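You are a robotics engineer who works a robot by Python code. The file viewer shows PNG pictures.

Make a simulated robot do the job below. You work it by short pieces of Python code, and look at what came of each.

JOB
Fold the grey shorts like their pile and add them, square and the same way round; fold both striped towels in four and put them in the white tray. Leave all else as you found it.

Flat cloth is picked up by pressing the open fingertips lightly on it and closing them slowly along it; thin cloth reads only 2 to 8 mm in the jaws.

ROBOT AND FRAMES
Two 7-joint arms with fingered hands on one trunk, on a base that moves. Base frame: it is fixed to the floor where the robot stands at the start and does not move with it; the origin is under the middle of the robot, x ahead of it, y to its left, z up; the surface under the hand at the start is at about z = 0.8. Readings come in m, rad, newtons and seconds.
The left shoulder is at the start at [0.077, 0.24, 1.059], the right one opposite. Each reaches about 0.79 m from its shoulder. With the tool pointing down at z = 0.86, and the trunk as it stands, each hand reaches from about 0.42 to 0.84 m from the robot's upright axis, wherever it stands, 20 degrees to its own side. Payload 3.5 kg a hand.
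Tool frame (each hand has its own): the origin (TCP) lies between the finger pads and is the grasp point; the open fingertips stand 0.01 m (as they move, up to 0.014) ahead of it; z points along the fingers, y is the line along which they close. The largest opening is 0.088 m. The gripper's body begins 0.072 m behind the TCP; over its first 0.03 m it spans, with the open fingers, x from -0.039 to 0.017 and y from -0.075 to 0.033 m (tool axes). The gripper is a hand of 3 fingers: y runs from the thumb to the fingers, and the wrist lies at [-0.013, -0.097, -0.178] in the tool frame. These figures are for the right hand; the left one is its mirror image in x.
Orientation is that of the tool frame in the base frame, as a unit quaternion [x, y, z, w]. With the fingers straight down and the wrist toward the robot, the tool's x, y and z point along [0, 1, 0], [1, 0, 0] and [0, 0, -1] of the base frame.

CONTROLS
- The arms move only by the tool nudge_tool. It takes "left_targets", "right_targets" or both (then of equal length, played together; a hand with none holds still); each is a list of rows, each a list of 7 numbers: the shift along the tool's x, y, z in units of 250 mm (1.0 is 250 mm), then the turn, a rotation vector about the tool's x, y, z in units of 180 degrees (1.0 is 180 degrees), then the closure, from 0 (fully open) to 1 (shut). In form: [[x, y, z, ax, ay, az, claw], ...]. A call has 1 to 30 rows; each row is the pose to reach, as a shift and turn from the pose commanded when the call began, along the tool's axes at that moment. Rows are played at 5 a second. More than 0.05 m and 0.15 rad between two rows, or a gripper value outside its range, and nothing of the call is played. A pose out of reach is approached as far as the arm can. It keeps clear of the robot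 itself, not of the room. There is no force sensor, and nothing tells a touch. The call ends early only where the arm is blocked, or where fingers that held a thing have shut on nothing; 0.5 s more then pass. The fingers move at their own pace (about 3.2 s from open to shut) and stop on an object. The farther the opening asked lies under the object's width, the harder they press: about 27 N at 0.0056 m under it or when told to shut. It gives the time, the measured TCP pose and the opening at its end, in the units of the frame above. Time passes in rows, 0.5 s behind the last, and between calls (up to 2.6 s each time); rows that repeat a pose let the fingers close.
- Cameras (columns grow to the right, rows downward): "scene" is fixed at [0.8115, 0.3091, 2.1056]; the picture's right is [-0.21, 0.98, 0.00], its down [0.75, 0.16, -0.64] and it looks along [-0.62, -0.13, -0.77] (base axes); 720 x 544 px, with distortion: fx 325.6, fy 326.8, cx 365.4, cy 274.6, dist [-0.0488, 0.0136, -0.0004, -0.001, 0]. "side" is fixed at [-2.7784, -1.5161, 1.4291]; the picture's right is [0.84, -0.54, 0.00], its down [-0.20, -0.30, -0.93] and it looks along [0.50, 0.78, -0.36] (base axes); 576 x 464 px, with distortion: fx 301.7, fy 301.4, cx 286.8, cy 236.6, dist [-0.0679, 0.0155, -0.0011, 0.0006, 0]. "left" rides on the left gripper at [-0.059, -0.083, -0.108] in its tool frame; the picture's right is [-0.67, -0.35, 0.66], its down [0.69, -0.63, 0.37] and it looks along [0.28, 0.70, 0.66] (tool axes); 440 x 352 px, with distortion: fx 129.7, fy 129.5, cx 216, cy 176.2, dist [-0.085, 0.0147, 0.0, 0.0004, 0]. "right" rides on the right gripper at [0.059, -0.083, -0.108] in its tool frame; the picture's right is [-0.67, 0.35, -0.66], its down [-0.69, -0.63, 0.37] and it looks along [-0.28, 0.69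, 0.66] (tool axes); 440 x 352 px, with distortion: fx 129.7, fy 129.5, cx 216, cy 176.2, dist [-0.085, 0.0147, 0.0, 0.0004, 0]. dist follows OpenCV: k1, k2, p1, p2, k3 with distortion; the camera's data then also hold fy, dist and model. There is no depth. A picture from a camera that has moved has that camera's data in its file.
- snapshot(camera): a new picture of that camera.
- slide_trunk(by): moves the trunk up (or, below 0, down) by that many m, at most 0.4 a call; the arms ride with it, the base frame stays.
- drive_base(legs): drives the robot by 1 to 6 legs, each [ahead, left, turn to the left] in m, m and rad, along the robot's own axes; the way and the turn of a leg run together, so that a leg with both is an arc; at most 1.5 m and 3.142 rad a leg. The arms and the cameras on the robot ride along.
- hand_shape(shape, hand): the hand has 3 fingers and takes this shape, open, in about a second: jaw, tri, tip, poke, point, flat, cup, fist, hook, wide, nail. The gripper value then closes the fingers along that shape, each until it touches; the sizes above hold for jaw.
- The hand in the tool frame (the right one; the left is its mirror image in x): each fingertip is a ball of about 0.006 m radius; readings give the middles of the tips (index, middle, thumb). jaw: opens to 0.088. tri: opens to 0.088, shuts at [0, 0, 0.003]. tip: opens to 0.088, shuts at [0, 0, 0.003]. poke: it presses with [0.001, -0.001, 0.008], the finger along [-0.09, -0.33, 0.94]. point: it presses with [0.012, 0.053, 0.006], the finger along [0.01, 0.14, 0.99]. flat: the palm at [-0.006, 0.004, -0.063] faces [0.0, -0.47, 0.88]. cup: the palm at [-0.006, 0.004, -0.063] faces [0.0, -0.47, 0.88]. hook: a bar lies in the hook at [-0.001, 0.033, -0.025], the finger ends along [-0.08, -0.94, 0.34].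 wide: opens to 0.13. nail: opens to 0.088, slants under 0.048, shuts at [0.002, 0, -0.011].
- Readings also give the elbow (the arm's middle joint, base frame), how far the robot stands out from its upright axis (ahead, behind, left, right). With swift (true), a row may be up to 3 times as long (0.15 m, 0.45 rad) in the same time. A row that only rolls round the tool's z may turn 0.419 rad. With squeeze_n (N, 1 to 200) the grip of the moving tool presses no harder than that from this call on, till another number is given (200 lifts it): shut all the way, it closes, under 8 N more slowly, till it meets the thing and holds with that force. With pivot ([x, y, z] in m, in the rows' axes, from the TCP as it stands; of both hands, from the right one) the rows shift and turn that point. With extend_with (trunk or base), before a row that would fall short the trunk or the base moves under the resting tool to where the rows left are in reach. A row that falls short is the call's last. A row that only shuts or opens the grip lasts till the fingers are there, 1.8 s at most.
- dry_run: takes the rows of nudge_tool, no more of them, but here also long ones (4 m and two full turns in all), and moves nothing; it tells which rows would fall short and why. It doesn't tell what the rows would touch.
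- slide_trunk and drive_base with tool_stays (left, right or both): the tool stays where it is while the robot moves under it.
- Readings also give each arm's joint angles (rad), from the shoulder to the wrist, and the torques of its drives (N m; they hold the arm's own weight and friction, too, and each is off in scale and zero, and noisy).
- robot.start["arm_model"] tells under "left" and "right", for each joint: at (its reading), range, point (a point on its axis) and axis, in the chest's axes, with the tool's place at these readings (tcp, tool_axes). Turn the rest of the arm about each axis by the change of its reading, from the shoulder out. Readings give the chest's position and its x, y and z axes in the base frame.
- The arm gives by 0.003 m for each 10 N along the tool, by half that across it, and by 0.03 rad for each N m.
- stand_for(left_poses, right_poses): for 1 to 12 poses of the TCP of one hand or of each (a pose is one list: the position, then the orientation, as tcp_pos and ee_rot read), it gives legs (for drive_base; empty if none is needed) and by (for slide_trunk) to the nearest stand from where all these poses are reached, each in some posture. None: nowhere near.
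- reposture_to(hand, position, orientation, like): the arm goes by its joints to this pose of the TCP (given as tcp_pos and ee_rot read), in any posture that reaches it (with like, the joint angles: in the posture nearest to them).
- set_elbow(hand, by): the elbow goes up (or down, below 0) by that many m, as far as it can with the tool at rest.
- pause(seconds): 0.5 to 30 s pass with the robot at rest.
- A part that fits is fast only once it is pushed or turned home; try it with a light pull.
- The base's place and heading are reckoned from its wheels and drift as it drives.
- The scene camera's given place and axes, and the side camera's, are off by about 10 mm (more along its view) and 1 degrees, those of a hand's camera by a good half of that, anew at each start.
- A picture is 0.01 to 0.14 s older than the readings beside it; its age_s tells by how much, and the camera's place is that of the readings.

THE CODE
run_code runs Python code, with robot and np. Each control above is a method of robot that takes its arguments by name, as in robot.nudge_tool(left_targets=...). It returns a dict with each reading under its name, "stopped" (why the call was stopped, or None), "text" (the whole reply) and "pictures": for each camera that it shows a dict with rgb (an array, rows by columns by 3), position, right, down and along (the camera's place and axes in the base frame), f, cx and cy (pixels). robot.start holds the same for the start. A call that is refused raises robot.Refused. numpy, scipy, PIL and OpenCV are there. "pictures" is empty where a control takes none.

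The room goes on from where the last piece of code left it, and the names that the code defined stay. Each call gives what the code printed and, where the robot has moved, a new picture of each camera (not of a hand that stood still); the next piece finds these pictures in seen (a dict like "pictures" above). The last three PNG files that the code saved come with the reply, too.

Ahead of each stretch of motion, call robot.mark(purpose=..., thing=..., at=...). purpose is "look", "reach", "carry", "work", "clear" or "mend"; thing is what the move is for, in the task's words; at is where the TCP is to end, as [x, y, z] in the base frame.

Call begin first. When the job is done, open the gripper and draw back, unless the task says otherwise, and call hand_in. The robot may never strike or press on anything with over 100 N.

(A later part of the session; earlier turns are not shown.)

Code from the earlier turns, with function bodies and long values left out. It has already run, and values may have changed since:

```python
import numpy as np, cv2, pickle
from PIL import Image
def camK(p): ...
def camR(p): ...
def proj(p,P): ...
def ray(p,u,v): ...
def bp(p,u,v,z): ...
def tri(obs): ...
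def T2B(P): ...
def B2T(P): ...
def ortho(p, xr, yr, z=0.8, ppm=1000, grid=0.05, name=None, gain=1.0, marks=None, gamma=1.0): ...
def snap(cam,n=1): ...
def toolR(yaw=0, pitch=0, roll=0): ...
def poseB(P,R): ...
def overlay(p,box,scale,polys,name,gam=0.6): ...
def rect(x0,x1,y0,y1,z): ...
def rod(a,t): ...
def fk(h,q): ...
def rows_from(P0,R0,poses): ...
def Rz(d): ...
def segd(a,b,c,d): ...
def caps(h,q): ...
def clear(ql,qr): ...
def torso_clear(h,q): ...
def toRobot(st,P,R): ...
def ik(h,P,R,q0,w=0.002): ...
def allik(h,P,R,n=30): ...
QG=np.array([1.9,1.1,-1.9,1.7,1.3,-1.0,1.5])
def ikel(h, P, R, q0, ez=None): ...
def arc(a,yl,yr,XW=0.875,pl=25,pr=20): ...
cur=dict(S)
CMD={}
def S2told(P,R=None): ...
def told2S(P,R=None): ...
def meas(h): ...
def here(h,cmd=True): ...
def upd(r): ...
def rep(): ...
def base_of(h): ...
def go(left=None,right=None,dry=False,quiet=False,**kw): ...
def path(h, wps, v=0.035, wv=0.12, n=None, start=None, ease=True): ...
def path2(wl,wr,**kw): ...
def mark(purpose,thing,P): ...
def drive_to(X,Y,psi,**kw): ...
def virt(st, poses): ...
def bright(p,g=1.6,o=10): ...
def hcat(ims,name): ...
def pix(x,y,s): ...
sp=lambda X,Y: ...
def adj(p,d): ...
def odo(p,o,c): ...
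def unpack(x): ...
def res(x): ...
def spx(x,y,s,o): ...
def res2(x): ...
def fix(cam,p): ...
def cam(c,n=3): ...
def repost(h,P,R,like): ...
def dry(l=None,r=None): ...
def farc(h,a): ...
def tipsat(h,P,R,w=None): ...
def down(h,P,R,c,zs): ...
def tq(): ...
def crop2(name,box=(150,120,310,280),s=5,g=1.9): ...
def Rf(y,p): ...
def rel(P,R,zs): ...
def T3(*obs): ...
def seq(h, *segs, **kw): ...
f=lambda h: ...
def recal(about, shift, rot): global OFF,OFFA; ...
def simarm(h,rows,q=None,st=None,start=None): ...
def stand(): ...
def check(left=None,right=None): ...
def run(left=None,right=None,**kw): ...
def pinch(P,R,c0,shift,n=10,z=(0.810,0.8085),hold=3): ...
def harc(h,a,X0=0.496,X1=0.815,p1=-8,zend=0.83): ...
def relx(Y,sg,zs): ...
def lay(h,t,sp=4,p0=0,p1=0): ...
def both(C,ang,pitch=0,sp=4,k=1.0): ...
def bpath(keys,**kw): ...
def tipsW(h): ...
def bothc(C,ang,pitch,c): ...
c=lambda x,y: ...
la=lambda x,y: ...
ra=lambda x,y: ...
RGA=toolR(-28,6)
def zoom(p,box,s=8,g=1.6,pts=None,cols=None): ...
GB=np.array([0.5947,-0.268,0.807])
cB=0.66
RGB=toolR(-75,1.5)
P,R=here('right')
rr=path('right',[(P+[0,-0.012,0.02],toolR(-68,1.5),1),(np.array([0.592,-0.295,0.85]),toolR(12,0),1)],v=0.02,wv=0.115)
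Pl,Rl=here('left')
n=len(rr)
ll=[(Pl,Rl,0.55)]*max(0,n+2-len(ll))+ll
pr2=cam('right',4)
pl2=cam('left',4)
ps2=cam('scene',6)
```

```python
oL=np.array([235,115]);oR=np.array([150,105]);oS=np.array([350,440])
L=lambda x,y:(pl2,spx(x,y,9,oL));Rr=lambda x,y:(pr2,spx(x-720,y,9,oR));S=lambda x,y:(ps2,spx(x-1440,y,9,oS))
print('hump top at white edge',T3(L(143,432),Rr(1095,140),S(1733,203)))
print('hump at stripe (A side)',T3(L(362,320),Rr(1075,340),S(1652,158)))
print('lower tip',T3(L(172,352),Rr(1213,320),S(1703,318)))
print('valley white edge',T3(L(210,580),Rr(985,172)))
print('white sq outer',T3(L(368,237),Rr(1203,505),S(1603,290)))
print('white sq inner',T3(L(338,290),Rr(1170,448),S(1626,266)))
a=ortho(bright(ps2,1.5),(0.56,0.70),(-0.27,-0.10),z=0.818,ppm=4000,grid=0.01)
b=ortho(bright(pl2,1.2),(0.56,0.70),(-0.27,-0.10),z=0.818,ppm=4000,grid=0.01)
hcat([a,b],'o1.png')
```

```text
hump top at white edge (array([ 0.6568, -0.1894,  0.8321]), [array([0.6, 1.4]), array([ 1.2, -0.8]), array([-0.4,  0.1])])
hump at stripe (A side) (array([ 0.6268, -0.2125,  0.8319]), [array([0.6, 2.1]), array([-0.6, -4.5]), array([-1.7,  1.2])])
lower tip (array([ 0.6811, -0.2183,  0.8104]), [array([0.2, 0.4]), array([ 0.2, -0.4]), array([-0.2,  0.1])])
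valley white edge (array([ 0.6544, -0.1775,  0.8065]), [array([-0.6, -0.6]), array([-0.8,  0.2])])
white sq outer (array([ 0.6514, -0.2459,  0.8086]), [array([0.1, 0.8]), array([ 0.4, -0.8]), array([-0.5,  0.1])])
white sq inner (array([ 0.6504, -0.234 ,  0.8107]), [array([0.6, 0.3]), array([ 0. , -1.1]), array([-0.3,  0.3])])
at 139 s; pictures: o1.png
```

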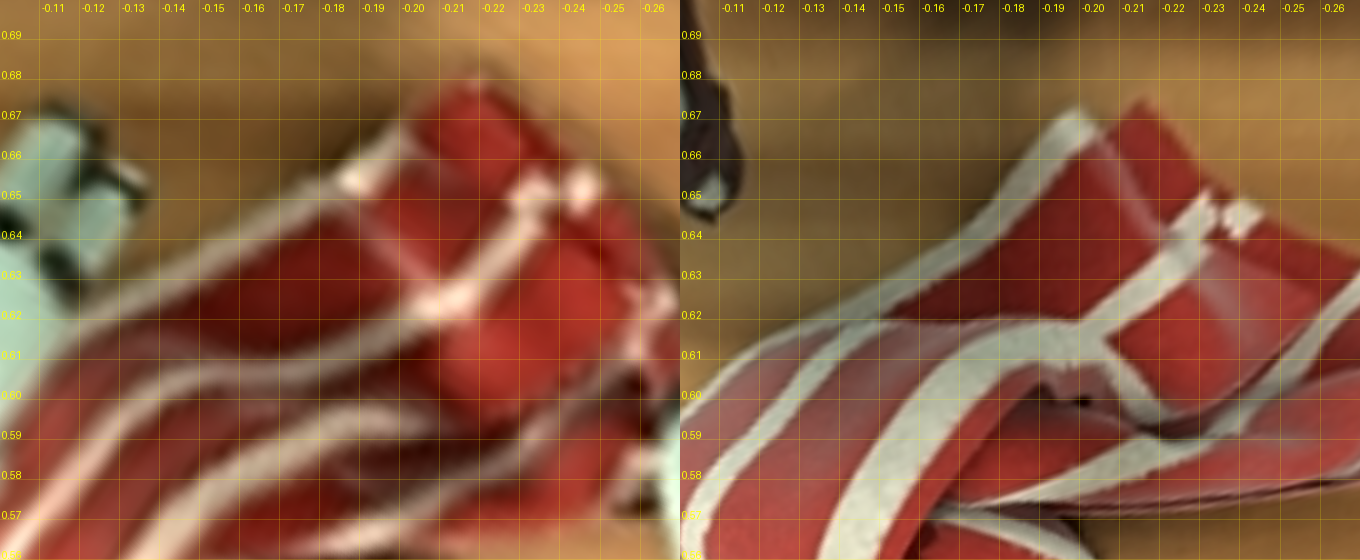

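```python
GA=np.array([0.648,-0.1965,0.822]);RGA=toolR(-45,3)
mark('reach','red striped towel (second corner)',GA)
ll=path('left',[(np.r_[GA[:2]+[-0.002,0.006],0.856],RGA,0.57),(np.r_[GA[:2],0.838],RGA,0.57),(GA,RGA,0.57)],v=0.016)+pinch(GA,RGA,0.57,-0.003,n=8,z=(0.822,0.822),hold=3)
run(left=ll)
print(cur['left_fingertips'])
pr2=cam('right',4);pl2=cam('left',4)
hcat([zoom(pl2,(190,160,290,260),8,1.5),zoom(pr2,(140,85,240,185),8,1.9)],'o1.png')
```

```text
every row is in reach | left n19 elbow z>=1.11 Y 0.14..0.19 j4<=1.83 err 0.000
t 144.5 stopped None stand [  0.057  -0.043 -11.684] chest z 1.0671
left [ 0.6468 -0.195   0.8216] w 0.0042 cmd-meas [-0.9  0.6  0.4] rot 0.002 yaw -45 z [ 0.04 -0.04 -1.  ] q [ 1.92  0.62 -1.8   1.51  1.29 -0.73  1.29] elbow [0.51 0.14 1.12]
right [ 0.5915 -0.2956  0.8492] w 0.0018 cmd-meas [0.5 0.6 0.8] rot 0.005 yaw 12 z [ 0.  0. -1.] q [ 1.97  1.12 -1.9   1.91  1.27 -0.76  1.32] elbow [ 0.31 -0.5   1.16]
[[-0.0065, 0.0082, 0.0031], [0.0088, 0.0048, 0.0011], [-0.0007, -0.0029, 0.0007]]
at 145 s; pictures: scene, left, side, o1.png
```

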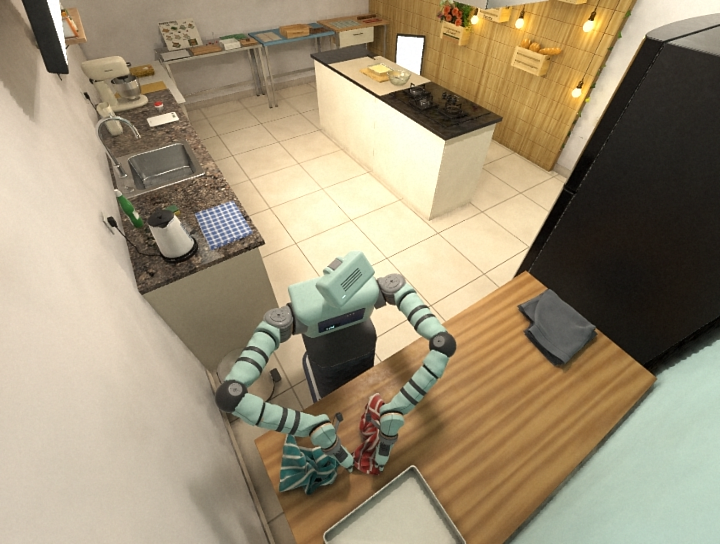

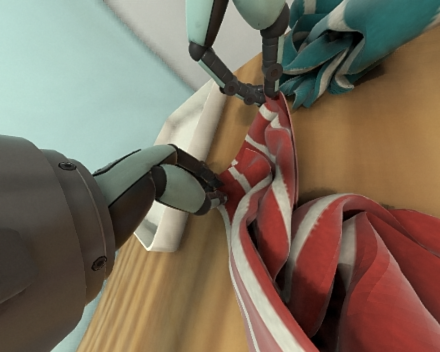

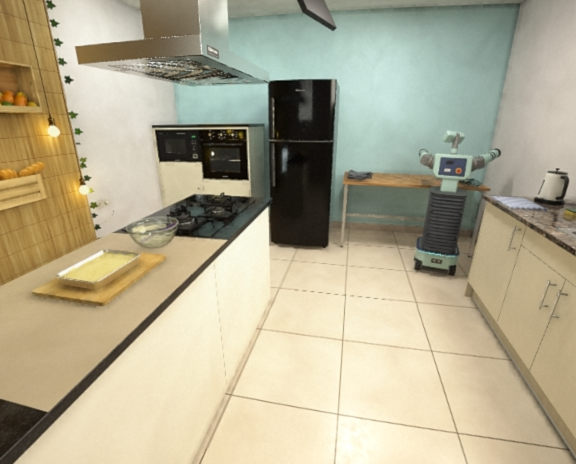

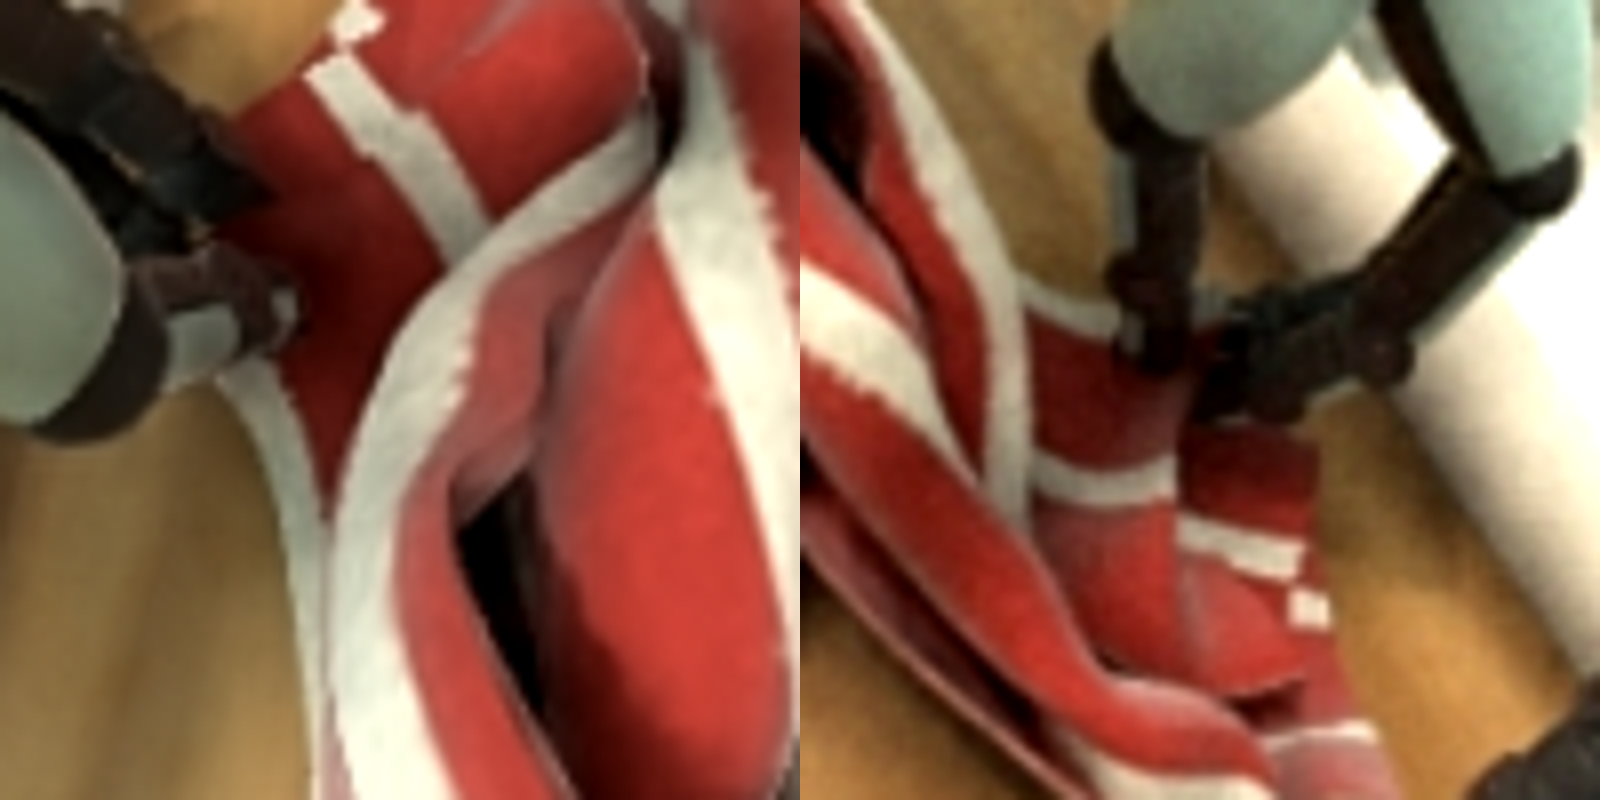

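```python
DL=np.array([0,0.115,0.])
def hands(C,half,ang=0,pitch=0,sp=4):
    C=np.array(C,float);d=Rz(ang)@np.array([0,half,0.])
    return (C+d,toolR(ang-sp,pitch),1),(C-d,toolR(ang+sp,pitch),1)
def hpath(keys,**kw):
    W=[hands(*k) for k in keys];return path2([w[0] for w in W],[w[1] for w in W],**kw)
e=hands([0.62,-0.09,1.05],0.115,-8,15)
m=path2([(np.array([0.645,-0.165,0.875]),toolR(-36,3),1),(np.array([0.64,-0.07,0.95]),toolR(-22,8),1),e[0]],[(np.array([0.592,-0.29,0.88]),toolR(10,1),1),(np.array([0.60,-0.255,0.95]),toolR(3,7),1),e[1]],v=0.025)
mark('carry','red striped towel',e[0][0])
run(**m)
print(cur['left_fingertips'],cur['right_fingertips'])
def view2(name='o2.png',gl=1.5,gr=1.8):
    global pr2,pl2
    pr2=cam('right',4);pl2=cam('left',4)
    hcat([Image.fromarray(bright(pl2,gl)['rgb']).resize((880,704),Image.BICUBIC),Image.fromarray(bright(pr2,gr)['rgb']).resize((880,704),Image.BICUBIC)],name)
view2()
ps2=cam('scene',5);zoom(ps2,(300,340,480,500),5,1.3).save('o1.png')
```

```text
every row is in reach | left n15 elbow z>=1.12 Y 0.14..0.33 j4<=2.15 err 0.000 | right n15 elbow z>=1.16 Y -0.51..-0.44 j4<=1.99 err 0.000
t 148.5 stopped None stand [  0.057  -0.041 -11.684] chest z 1.0668
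left [0.6362 0.0252 1.0492] w 0.0042 cmd-meas [-0.2 -1.3  0.8] rot 0.006 yaw -12 z [ 0.25 -0.06 -0.97] q [ 2.41  1.39 -1.85  2.15  1.51 -1.27  1.79] elbow [0.4  0.33 1.24]
right [ 0.6036 -0.2028  1.0494] w 0.0018 cmd-meas [ 0.4 -1.1  0.6] rot 0.002 yaw -4 z [ 0.26 -0.02 -0.97] q [ 2.43  0.99 -1.81  1.96  1.53 -1.23  1.89] elbow [ 0.3  -0.44  1.27]
[[-0.0065, 0.0082, 0.0031], [0.0088, 0.0048, 0.0011], [-0.0007, -0.0029, 0.0007]] [[0.0044, 0.0067, 0.003], [-0.01, 0.0059, 0.0016], [0.0013, -0.0038, 0.0012]]
at 151 s; pictures: scene, right, left, side, o2.png, o1.png
```

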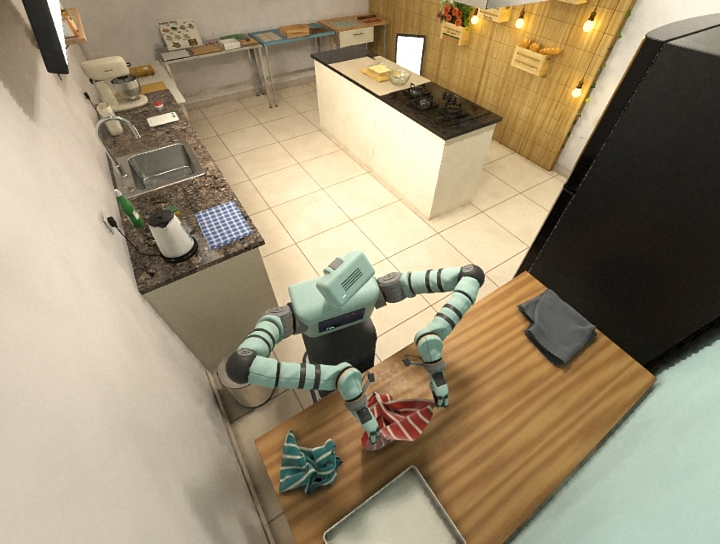

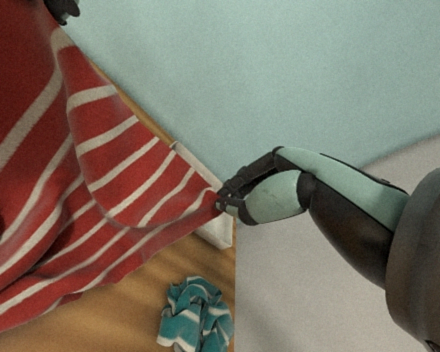

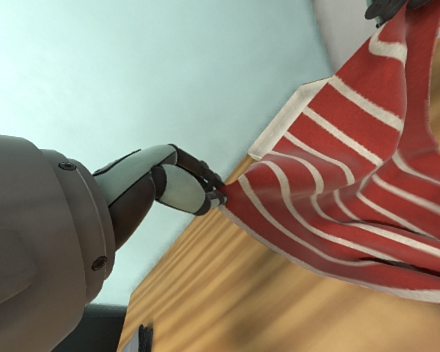

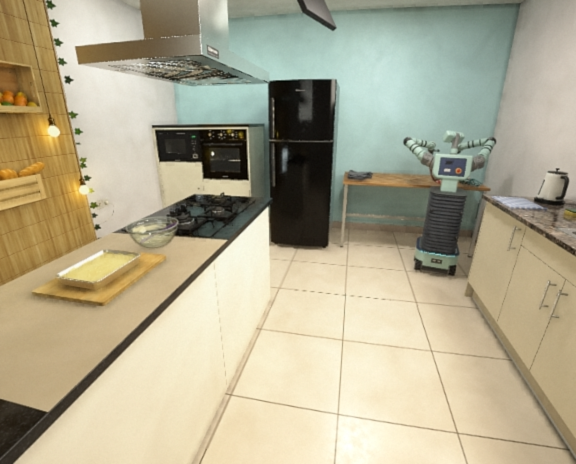

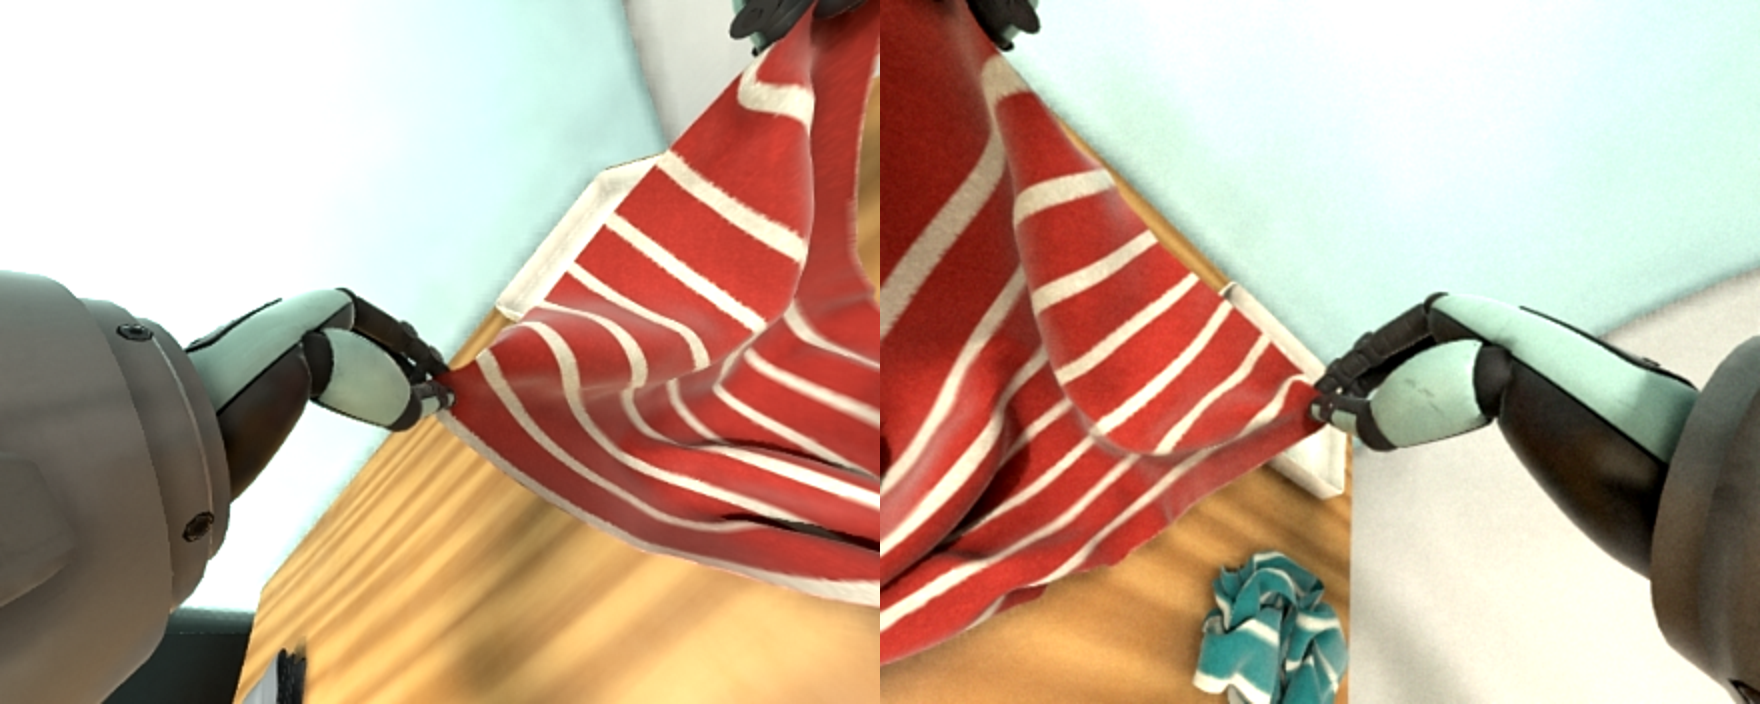

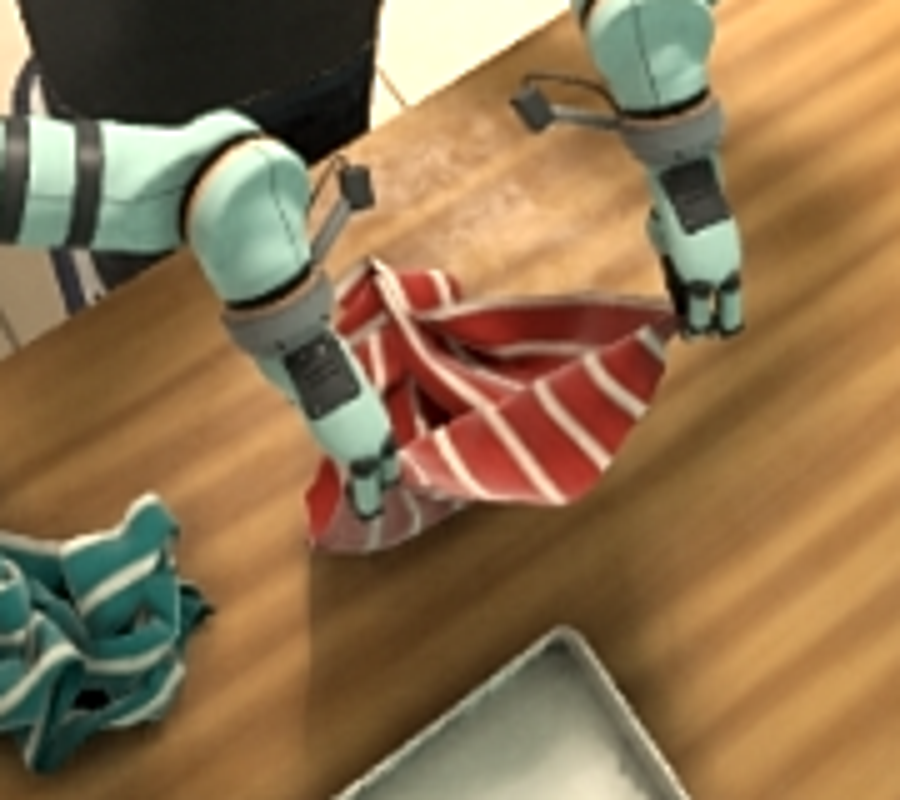

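```python
L=lambda x,y:(pl2,pix(x,y,2));Rr=lambda x,y:(pr2,pix(x-880,y,2));S=lambda x,y:(ps2,spx(x,y,5,np.array([300,340])))
Ls=[(483,355),(525,322),(545,305),(568,268),(612,218),(663,158),(750,65)]
Rs_=[(995,65),(1110,180),(1153,237),(1193,277),(1228,308),(1265,342),(1298,378)]
pts=[]
for a,b in zip(Ls,Rs_):
    X,e=T3(L(*a),Rr(*b));pts.append(X);print(X,e)
pts=np.array(pts);print(np.linalg.norm(np.diff(pts,axis=0),axis=1))
print(np.linalg.norm(pts[0]-here('left')[0]),np.linalg.norm(pts[-1]-here('right')[0]))
for a,b,c in [((612,218),(1228,308),(556,498)),((568,268),(1193,277),(606,462)),((663,158),(1265,342),(478,495))]:
    print(T3(L(*a),Rr(*b),S(*c)))
```

```text
[ 0.6264 -0.0067  1.051 ] [array([1.5, 1.5]), array([ 2.6, -1.3])]
[ 0.6502 -0.0397  1.0289] [array([-0.9, -0.9]), array([-1.2,  0.7])]
[ 0.6726 -0.0647  1.0056] [array([-0.5, -0.4]), array([-0.6,  0.4])]
[ 0.6799 -0.1     1.0016] [array([0.8, 0.7]), array([ 0.9, -0.7])]
[ 0.6594 -0.1336  1.0162] [array([0.7, 0.6]), array([ 0.7, -0.6])]
[ 0.6401 -0.1641  1.03  ] [array([1. , 0.8]), array([ 0.9, -0.8])]
[ 0.6135 -0.185   1.047 ] [array([2.4, 1.5]), array([ 1.7, -1.6])]
[0.04630173 0.04086135 0.03626817 0.04198059 0.03864169 0.03785987]
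0.03206931970539815 0.021350150164844182
(array([ 0.6635, -0.1225,  1.0187]), [array([-7.7,  5.7]), array([-3.3, -8.6]), array([-7. ,  1.1])])
(array([ 0.6695, -0.0858,  1.0139]), [array([-4. ,  3.4]), array([ -6.7, -11.9]), array([-6.6,  3.4])])
(array([ 0.6403, -0.1558,  1.0332]), [array([-4.4,  4. ]), array([-2.3, -6.7]), array([-4.3,  0.2])])
at 151 s; pictures: none, as the robot has not moved
```

```python
print({k:v for k,v in cur.items() if 'left_' not in k and 'right_' not in k and k not in('text','pictures')})
for z,pt,X in((1.30,45,0.60),(1.35,55,0.60),(1.38,60,0.60)):
    m=hpath([([X,-0.10,1.2],0.142,-11,35),([X,-0.12,z],0.142,-11.7,pt)],v=0.03)
    check(**m);print(np.round(simarm('left',m['left'])[-1][0],2),np.round(simarm('right',m['right'])[-1][0],2))
print([j['range'] for j in robot.start['arm_model']['left']['joints']] if 'joints' in robot.start['arm_model']['left'] else robot.start['arm_model']['left'].keys())
```

```text
{'stopped': None, 'clock': 148.5, 'trunk travel left (down, up)': [-0.15, 0.305], 'robot x, y, heading': [0.0647, 0.0079, 0.576], 'stands out': [0.6, 0.26, 0.51, 0.4], 'chest position': [0.104, 0.0333, 1.0668], 'chest axes': [[0.8139, 0.5264, -0.2459], [-0.5432, 0.8396, -0.0006], [0.2062, 0.1341, 0.9693]], 'arm_model': {'left': {'at': [-0.34837, 1.47882, 1.16379, 2.23472, 2.14309, -1.80101, 1.08856], 'range': [[-1.15192, 2.96706], [-0.40143, 2.56563], [-2.56563, 2.56563], [0.03491, 2.51327], [-2.86234, 2.86234], [-2.86234, 2.86234], [-3.00197, 3.00197]], 'point': [[0.0364, 0.1711, 0.0009], [0.0296, 0.2381, 0.0021], [0.0178, 0.3275, -0.0041], [0.0093, 0.54, 0.0028], [0.073, 0.5191, 0.0715], [0.1896, 0.4218, 0.1928], [0.2326, 0.422, 0.1586]], 'axis': [[0.0013, -0.9548, -0.2972], [0.9409, 0.1019, -0.3231], [0.1306, -0.9891, 0.0685], [0.7403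, 0.0513, -0.6703], [-0.5999, 0.5006, -0.6241], [-0.8682, -0.4027, -0.2899], [-0.7825, -0.0033, 0.6226]], 'slides': [False, False, False, False, False, False, False], 'tcp': [0.3279, 0.4098, 0.0449], 'tool_axes': [[-0.0022, 1.0, 0.0026], [0.9682, 0.0014, 0.2502], [0.2502, 0.003, -0.9682]], '_ax': [array([ 0.00130002, -0.9548131 , -0.29720408]), array([ 0.94086706,  0.10189643, -0.32308869]), array([ 0.1305956 , -0.98906666,  0.06849769]), array([ 0.74030819,  0.05130057, -0.67030742]), array([-0.59990565,  0.50060471, -0.62410587]), array([-0.86820845, -0.40270392, -0.28990282]), array([-0.78252038, -0.00330009,  0.62261622])], '_pt': array([[ 0.0364,  0.1711,  0.0009],
       [ 0.0296,  0.2381,  0.0021],
       [ 0.0178,  0.3275, -0.0041],
       [ 0.0093,  0.54  ,  0.0028],
       [ 0.073 ,  0.5191,  0.0715],
       [ 0.1896,  0.4218,  0.1928],
       [ 0.2326,  0.422 ,  0.1586]]), '_rg': array([[-1.15192,  2.96706],
       [-0.40143,  2.56563],
       [-2.56563,  2.56563],
       [ 0.03491,  2.51327],
       [-2.86234,  2.86234],
       [-2.86234,  2.86234],
       [-3.00197,  3.00197]])}, 'right': {'at': [2.40349, 0.61959, -1.5406, 1.73992, -2.13035, 1.68267, -1.99858], 'range': [[-1.15192, 2.96706], [-0.40143, 2.56563], [-2.56563, 2.56563], [0.03491, 2.51327], [-2.86234, 2.86234], [-2.86234, 2.86234], [-3.00197, 3.00197]], 'point': [[0.0366, -0.1749, 0.0003], [0.0499, -0.2321, 0.0333], [0.1074, -0.2406, 0.1025], [0.247, -0.232, 0.2628], [0.2733, -0.14, 0.2693], [0.2886, 0.0512, 0.2372], [0.3316, 0.0513, 0.2029]], 'axis': [[-0.0005, -0.9559, 0.2939], [0.7418, -0.1974, -0.6409], [0.6365, -0.0937, 0.7656], [-0.7478, 0.1679, 0.6423], [0.0789, 0.9831, -0.1652], [-0.1005, 0.3611, -0.9271], [0.7818, 0.0018, -0.6235]], 'slides': [False, False, False, False, False, False, False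], 'tcp': [0.4267, 0.0642, 0.0891], 'tool_axes': [[-0.0007, 1.0, 0.002], [0.9685, 0.0002, 0.2491], [0.2491, 0.0021, -0.9685]], '_ax': [array([-4.99969435e-04, -9.55841566e-01,  2.93882034e-01]), array([ 0.74180489, -0.1974013 , -0.64090423]), array([ 0.6364824 , -0.09369741,  0.76557883]), array([-0.74782074,  0.16790466,  0.64231781]), array([ 0.07889993,  0.98309909, -0.16519985]), array([-0.1004996 ,  0.36109858, -0.92709635]), array([ 0.78181301,  0.00180003, -0.62351037])], '_pt': array([[ 3.660e-02, -1.749e-01,  3.000e-04],
       [ 4.990e-02, -2.321e-01,  3.330e-02],
       [ 1.074e-01, -2.406e-01,  1.025e-01],
       [ 2.470e-01, -2.320e-01,  2.628e-01],
       [ 2.733e-01, -1.400e-01,  2.693e-01],
       [ 2.886e-01,  5.120e-02,  2.372e-01],
       [ 3.316e-01,  5.130e-02,  2.029e-01]]), '_rg': array([[-1.15192,  2.96706],
       [-0.40143,  2.56563],
       [-2.56563,  2.56563],
       [ 0.03491,  2.51327],
       [-2.86234,  2.86234],
       [-2.86234,  2.86234],
       [-3.00197,  3.00197]])}}, 'left hand out of reach, approached as far as the arm can': 'row 1', "left joints allow a turn about the tool's z of": [2.094, -1.571], "right joints allow a turn about the tool's z of": [1.571, -2.269], 'stopped in row 24 (left hand)': 'the arm was blocked; the commanded pose is now the measured one'}
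every row is in reach | left n10 elbow z>=1.24 Y 0.34..0.37 j4<=2.19 err 0.000 | right n10 elbow z>=1.27 Y -0.47..-0.44 j4<=2.07 err 0.000
[ 2.69  1.45 -1.64  1.98  1.47 -1.31  1.59] [ 2.75  1.24 -1.69  1.93  1.48 -1.38  1.78]
every row is in reach | left n12 elbow z>=1.24 Y 0.34..0.37 j4<=2.19 err 0.000 | right n12 elbow z>=1.27 Y -0.47..-0.44 j4<=2.07 err 0.000
[ 2.7   1.44 -1.61  1.95  1.31 -1.26  1.62] [ 2.77  1.23 -1.67  1.9   1.33 -1.36  1.8 ]
every row is in reach | left n13 elbow z>=1.24 Y 0.34..0.37 j4<=2.18 err 0.000 | right n13 elbow z>=1.27 Y -0.47..-0.44 j4<=2.07 err 0.000
[ 2.71  1.43 -1.59  1.91  1.24 -1.24  1.62] [ 2.78  1.23 -1.65  1.86  1.25 -1.34  1.79]
dict_keys(['at', 'range', 'point', 'axis', 'slides', 'tcp', 'tool_axes', '_ax', '_pt', '_rg'])
at 154 s; pictures: scene, side
```

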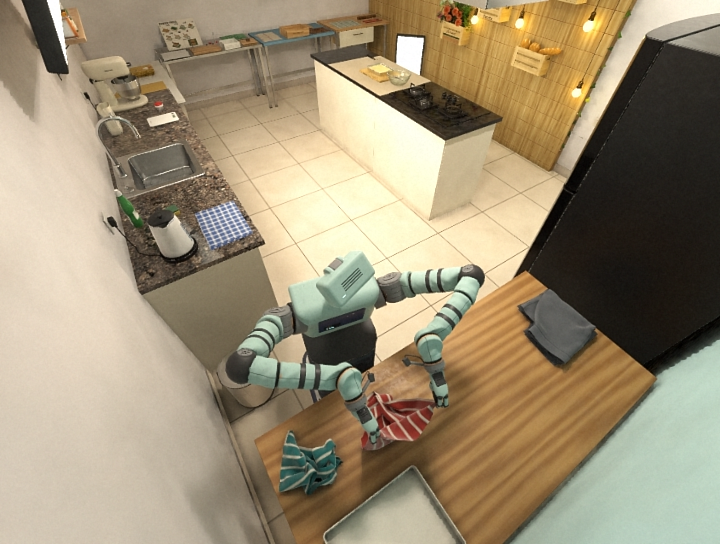

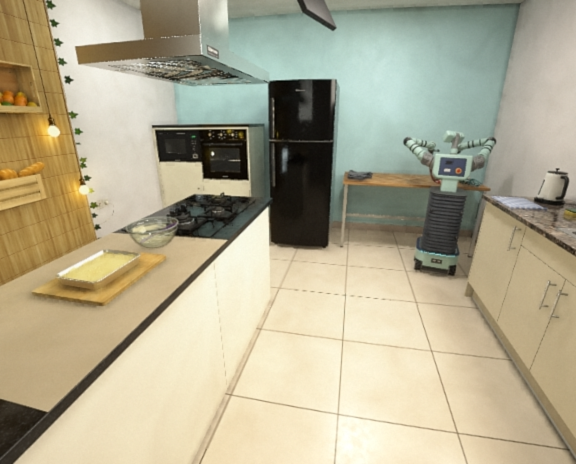

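```python
for k in ['left hand out of reach, approached as far as the arm can','stopped in row 24 (left hand)']: cur.pop(k,None)
keys=[([0.60,-0.095,1.2],0.138,-10,32),([0.575,-0.10,1.37],0.141,-11.7,50)]
m=hpath(keys,v=0.032)
mark('carry','red striped towel',hands(*keys[-1])[0][0])
run(**m)
print(cur['left_fingertips'],cur['right_fingertips'])
view2()
ps2=cam('scene',5);zoom(ps2,(300,320,480,480),5,1.3).save('o1.png')
```

```text
every row is in reach | left n12 elbow z>=1.24 Y 0.34..0.36 j4<=2.16 err 0.000 | right n12 elbow z>=1.27 Y -0.46..-0.44 j4<=2.01 err 0.000
t 158.1 stopped None stand [  0.056  -0.042 -11.684] chest z 1.0671
left [0.6035 0.0383 1.369 ] w 0.0029 cmd-meas [ 0.1 -0.2  1. ] rot 0.006 yaw -16 z [ 0.74 -0.21 -0.64] q [ 2.62  1.46 -1.38  1.9   1.54 -1.43  1.49] elbow [0.36 0.35 1.27]
right [ 0.5466 -0.2376  1.3696] w 0.0019 cmd-meas [-0.2 -0.5  0.4] rot 0.002 yaw -7 z [ 0.76 -0.1  -0.64] q [ 2.64  1.18 -1.36  1.83  1.53 -1.6   1.73] elbow [ 0.23 -0.46  1.3 ]
[[-0.0065, 0.009, 0.0024], [0.0103, 0.0055, 0.0025], [0.0003, -0.0023, -0.0001]] [[0.0044, 0.0067, 0.003], [-0.0072, 0.0051, 0.0017], [0.0015, -0.0039, 0.0004]]
at 159 s; pictures: scene, right, left, side, o2.png, o1.png
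```

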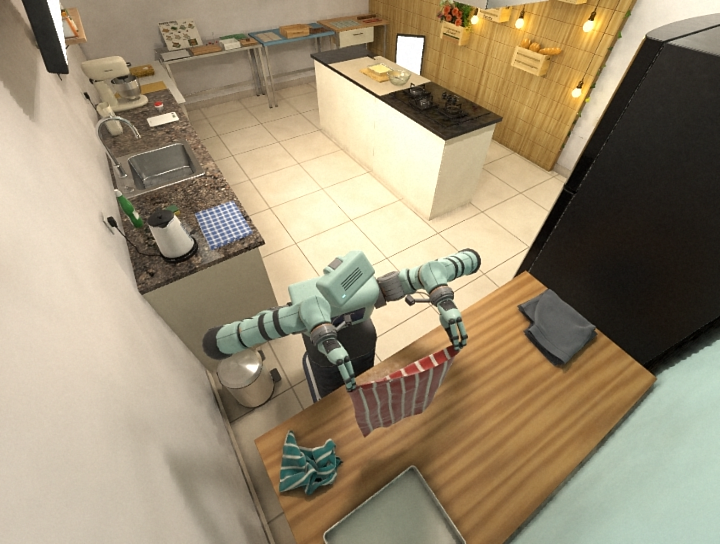

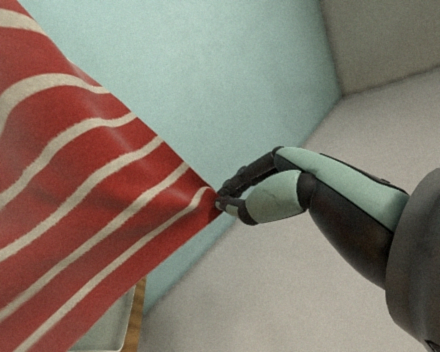

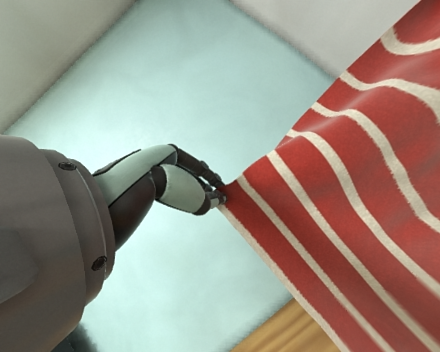

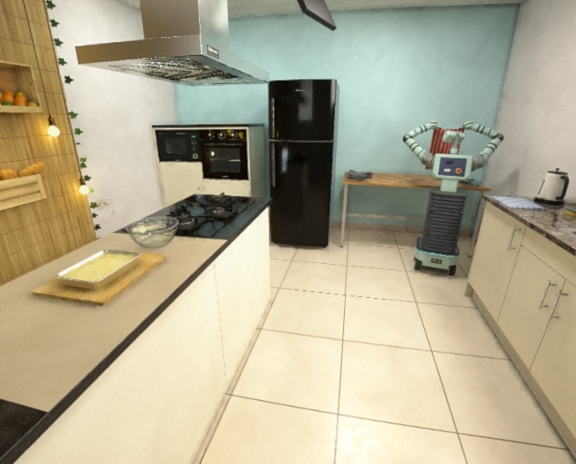

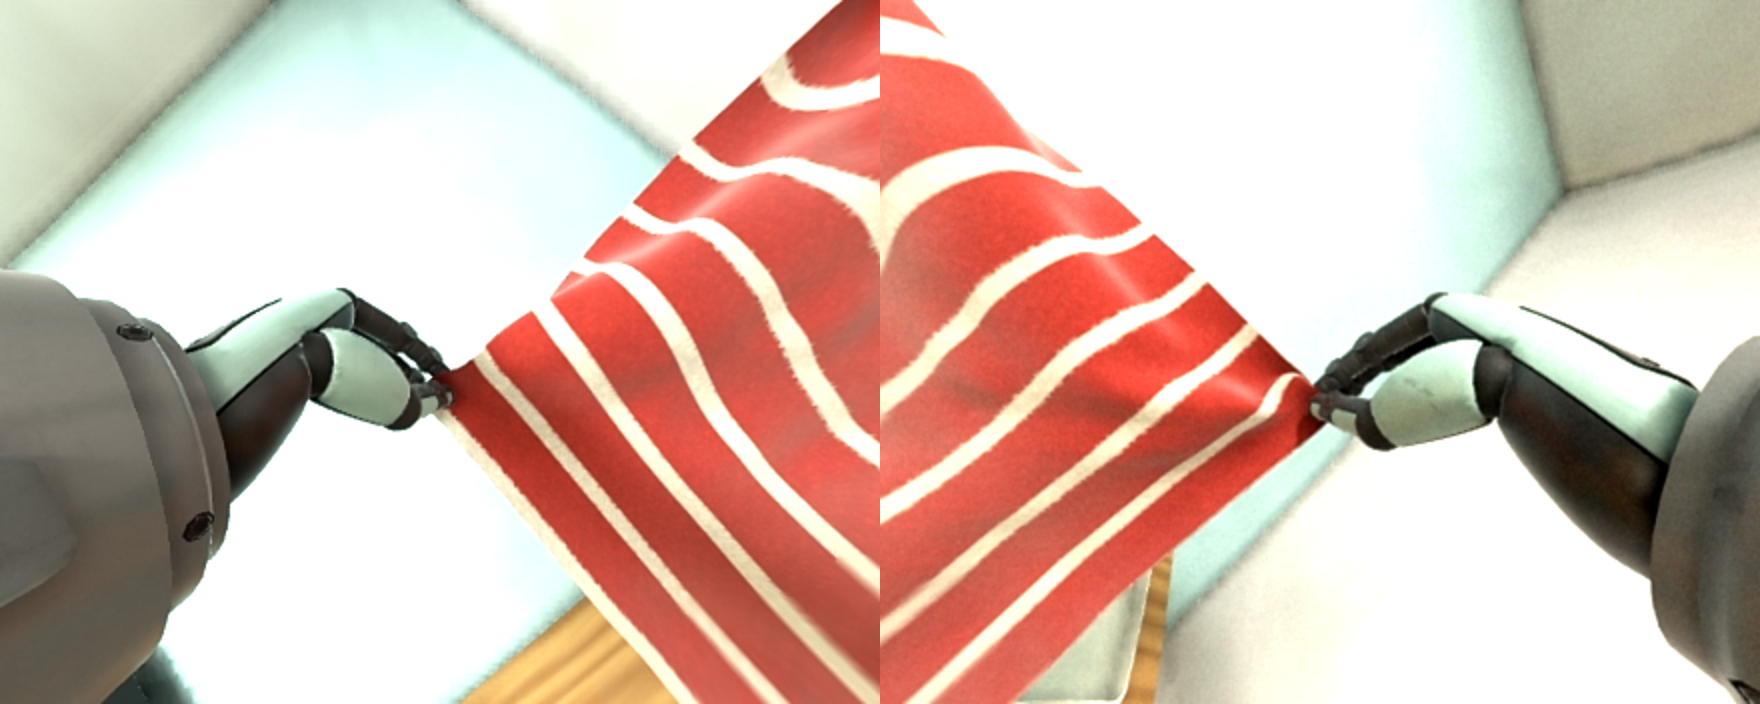

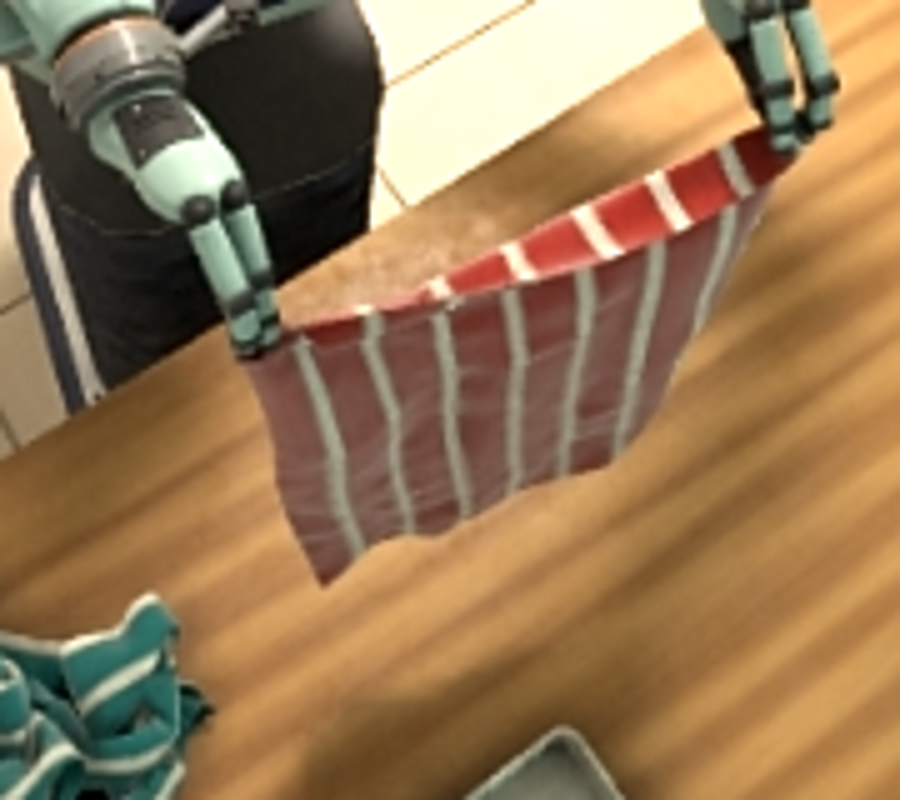

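```python
Pl,Pr=here('left')[0],here('right')[0];nrm=np.cross(Pl-Pr,[0,0,1]);nrm/=np.linalg.norm(nrm)
c=B2T(ps2['position'])
for uv in [(322,588),(358,555),(412,533),(465,518),(516,490),(564,476),(615,462)]:
    u=spx(*uv,5,np.array([300,320]));q=B2T(bp(ps2,*u,0.8)) ;d=q-c
    t=np.dot(Pr-c,nrm)/np.dot(d,nrm);print(np.round(c+t*d,3))
psd=snap('side',5);zoom(psd,(400,110,510,200),8,1.2).save('o1.png')
```

```text
[ 0.555 -0.197  0.833]
[ 0.56  -0.171  0.886]
[ 0.569 -0.13   0.885]
[ 0.577 -0.088  0.863]
[ 0.585 -0.051  0.883]
[ 0.594 -0.01   0.864]
[0.603 0.035 0.84 ]
at 159 s; pictures: o1.png
```

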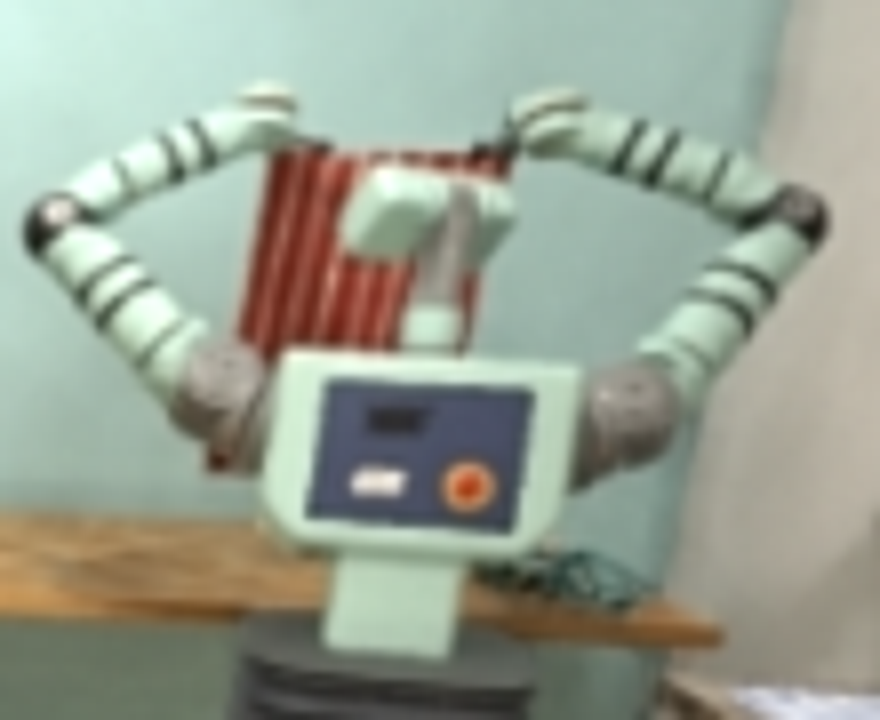

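```python
print(QG)
psd2=fix('side',psd) if True else psd
c=B2T(psd['position'])
for uv in [(275,150),(208,468),(512,152)]:
    u=spx(*uv,8,np.array([400,110]));q=B2T(bp(psd,*u,0.0)) ;d=q-c
    t=np.dot(Pr-c,nrm)/np.dot(d,nrm);print(np.round(c+t*d,3))
```

```text
[ 1.9  1.1 -1.9  1.7  1.3 -1.   1.5]
[0.609 0.062 1.366]
[0.614 0.086 0.938]
[ 0.55  -0.221  1.372]
at 159 s; pictures: none, as the robot has not moved
```

```python
def evalfold(st,x0,y0,W=0.30,sep=0.21,yawl=80,yawr=100,sgn=1):
    res=[]
    Q={}
    for h,x,yw in(('left',x0 if sgn>0 else x0+sep,yawl),('right',x0+sep if sgn>0 else x0,yawr)):
        rows=[(np.array([x,y0+sgn*W/2*(1-np.cos(t)),0.81+W/2*0.9*np.sin(t)]),toolR(yw,4),1) for t in np.linspace(0,np.pi,9)]
        q,e=ikel(h,*toRobot(st,rows[0][0],rows[0][1]),QG)
        o=simarm(h,rows,q=q,st=st);Q[h]=[a[0] for a in o]
        res.append('%s err %.3f el %.2f j4 %.2f..%.2f j7 %.2f..%.2f j2 %.2f..%.2f'%(h,max(a[1] for a in o),min(a[2][2] for a in o),min(a[0][3] for a in o),max(a[0][3] for a in o),min(a[0][6] for a in o),max(a[0][6] for a in o),min(a[0][1] for a in o),max(a[0][1] for a in o)))
    return ' | '.join(res)+' clr %.3f'%min(clear(a,b) for a,b in zip(Q['left'],Q['right']))
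for x0 in (0.42,0.47):
  for st in ([0.1,-0.12,40],[0.1,-0.18,45],[0.05,-0.05,30],[0.0,0.0,25],[0.1,-0.2,55]):
    print(x0,st,evalfold(np.array(st),x0,0.13))
```

```text
0.42 [0.1, -0.12, 40] left err 0.000 el 1.21 j4 1.76..2.03 j7 2.51..2.97 j2 -0.12..0.70 | right err 0.051 el 1.02 j4 0.20..1.74 j7 -0.60..-0.17 j2 0.09..1.19 clr 0.054
0.42 [0.1, -0.18, 45] left err 0.000 el 1.19 j4 1.50..1.95 j7 2.27..2.97 j2 0.01..0.66 | right err 0.077 el 1.02 j4 0.20..1.65 j7 -0.58..-0.15 j2 0.14..1.15 clr 0.055
0.42 [0.05, -0.05, 30] left err 0.000 el 1.22 j4 1.77..2.00 j7 2.65..2.97 j2 -0.14..0.72 | right err 0.064 el 1.03 j4 0.20..1.53 j7 -0.74..-0.48 j2 0.04..1.07 clr 0.045
0.42 [0.0, 0.0, 25] left err 0.000 el 1.21 j4 1.53..1.89 j7 2.69..2.97 j2 -0.15..0.62 | right err 0.077 el 1.03 j4 0.20..1.28 j7 -0.96..-0.62 j2 0.05..0.98 clr 0.034
0.42 [0.1, -0.2, 55] left err 0.000 el 1.11 j4 1.17..1.77 j7 2.07..2.97 j2 0.14..0.63 | right err 0.054 el 1.02 j4 0.20..1.77 j7 -0.56..-0.07 j2 0.31..1.40 clr 0.056
0.47 [0.1, -0.12, 40] left err 0.000 el 1.19 j4 1.55..1.82 j7 2.43..2.97 j2 -0.02..0.64 | right err 0.074 el 1.02 j4 0.20..1.54 j7 -0.69..-0.40 j2 0.15..1.16 clr 0.047
0.47 [0.1, -0.18, 45] left err 0.000 el 1.13 j4 1.26..1.73 j7 2.20..2.97 j2 0.15..0.71 | right err 0.099 el 1.02 j4 0.20..1.45 j7 -0.66..-0.39 j2 0.19..1.13 clr 0.050
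0.47 [0.05, -0.05, 30] left err 0.000 el 1.20 j4 1.56..1.78 j7 2.59..2.97 j2 -0.08..0.63 | right err 0.090 el 1.03 j4 0.20..1.27 j7 -0.90..-0.60 j2 0.09..0.99 clr 0.038
0.47 [0.0, 0.0, 25] left err 0.000 el 1.17 j4 1.29..1.66 j7 2.66..2.97 j2 -0.11..0.62 | right err 0.107 el 1.03 j4 0.20..0.91 j7 1.43..1.73 j2 0.10..0.82 clr 0.028
0.47 [0.1, -0.2, 55] left err 0.000 el 1.07 j4 0.82..1.51 j7 1.89..2.83 j2 0.06..0.47 | right err 0.076 el 1.02 j4 0.20..1.57 j7 1.93..2.28 j2 0.36..1.33 clr 0.051
at 159 s; pictures: none, as the robot has not moved
```

```python
for x0 in (0.42,0.46):
  for st in ([0.1,0.0,40],[0.1,0.05,40],[0.1,0.0,50],[0.1,0.05,50],[0.1,0.08,30],[0.1,0.1,45]):
    print(x0,st,evalfold(np.array(st),x0,0.13,yawl=72,yawr=88))
```

```text
0.42 [0.1, 0.0, 40] left err 0.000 el 1.23 j4 1.77..2.10 j7 2.72..2.97 j2 -0.28..0.53 | right err 0.000 el 1.07 j4 1.08..2.12 j7 0.09..0.29 j2 0.60..1.60 clr 0.062
0.42 [0.1, 0.05, 40] left err 0.004 el 1.22 j4 1.63..2.10 j7 2.83..2.97 j2 -0.35..0.47 | right err 0.000 el 1.09 j4 1.35..2.20 j7 -0.10..0.30 j2 0.78..1.77 clr 0.019
0.42 [0.1, 0.0, 50] left err 0.000 el 1.21 j4 1.64..1.93 j7 2.62..2.97 j2 -0.31..0.41 | right err 0.000 el 1.09 j4 1.37..2.25 j7 0.08..0.42 j2 0.93..1.92 clr 0.019
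0.42 [0.1, 0.05, 50] left err 0.008 el 1.21 j4 1.54..1.93 j7 2.73..2.97 j2 -0.37..0.34 | right err 0.000 el 1.09 j4 1.59..2.30 j7 -0.31..0.48 j2 1.09..2.09 clr -0.025
0.42 [0.1, 0.08, 30] left err 0.028 el 1.22 j4 1.64..2.26 j7 2.96..2.97 j2 -0.33..0.48 | right err 0.000 el 1.08 j4 1.21..2.10 j7 -0.24..0.14 j2 0.57..1.55 clr 0.044
0.42 [0.1, 0.1, 45] left err 0.024 el 1.21 j4 1.48..2.00 j7 2.88..2.97 j2 -0.37..0.33 | right err 0.000 el 1.09 j4 1.68..2.28 j7 -0.61..0.47 j2 1.10..2.10 clr -0.039
0.46 [0.1, 0.0, 40] left err 0.000 el 1.21 j4 1.61..1.93 j7 2.65..2.97 j2 -0.25..0.50 | right err 0.000 el 1.06 j4 0.86..1.97 j7 -0.23..0.07 j2 0.56..1.58 clr 0.071
0.46 [0.1, 0.05, 40] left err 0.000 el 1.20 j4 1.47..1.93 j7 2.73..2.97 j2 -0.35..0.41 | right err 0.000 el 1.08 j4 1.18..2.04 j7 -0.46..0.07 j2 0.76..1.73 clr 0.035
0.46 [0.1, 0.0, 50] left err 0.000 el 1.18 j4 1.46..1.75 j7 2.58..2.95 j2 -0.32..0.41 | right err 0.000 el 1.08 j4 1.21..2.09 j7 -0.33..0.19 j2 0.91..1.89 clr 0.033
0.46 [0.1, 0.05, 50] left err 0.013 el 1.17 j4 1.38..1.75 j7 2.70..2.97 j2 -0.37..0.34 | right err 0.000 el 1.09 j4 1.45..2.14 j7 -0.67..0.21 j2 1.09..2.05 clr -0.005
0.46 [0.1, 0.08, 30] left err 0.010 el 1.21 j4 1.53..2.10 j7 2.81..2.97 j2 -0.34..0.43 | right err 0.000 el 1.07 j4 1.01..1.93 j7 -0.54..-0.10 j2 0.53..1.51 clr 0.054
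0.46 [0.1, 0.1, 45] left err 0.030 el 1.19 j4 1.32..1.83 j7 2.82..2.97 j2 -0.37..0.29 | right err 0.000 el 1.09 j4 1.53..2.12 j7 -0.86..0.16 j2 1.09..2.04 clr -0.023
at 159 s; pictures: none, as the robot has not moved
```

```python
mark('carry','red striped towel',[0.47,0.42,1.37])
drive_to(-0.04,0.25,0)
HL=[here('left'),here('right')]
CMD.clear()
ps2=cam('scene',5);zoom(ps2,(340,240,540,420),5,1.3).save('o1.png')
view2()
```

```text
t 162.1 stopped None stand [-0.041  0.255 -0.198] chest z 1.0671
left [0.4802 0.4424 1.3691] w 0.0029 cmd-meas [-2.3  2.1  0.9] rot 0.007 yaw -5 z [ 0.77 -0.06 -0.64] q [ 2.62  1.46 -1.38  1.9   1.54 -1.43  1.49] elbow [0.18 0.7  1.27]
right [0.4786 0.1604 1.3697] w 0.0019 cmd-meas [-1.3  2.   0.3] rot 0.001 yaw 4 z [ 0.76  0.05 -0.64] q [ 2.64  1.18 -1.36  1.83  1.53 -1.6   1.73] elbow [ 0.21 -0.12  1.3 ]
at 164 s; pictures: scene, right, left, side, o1.png, o2.png
```

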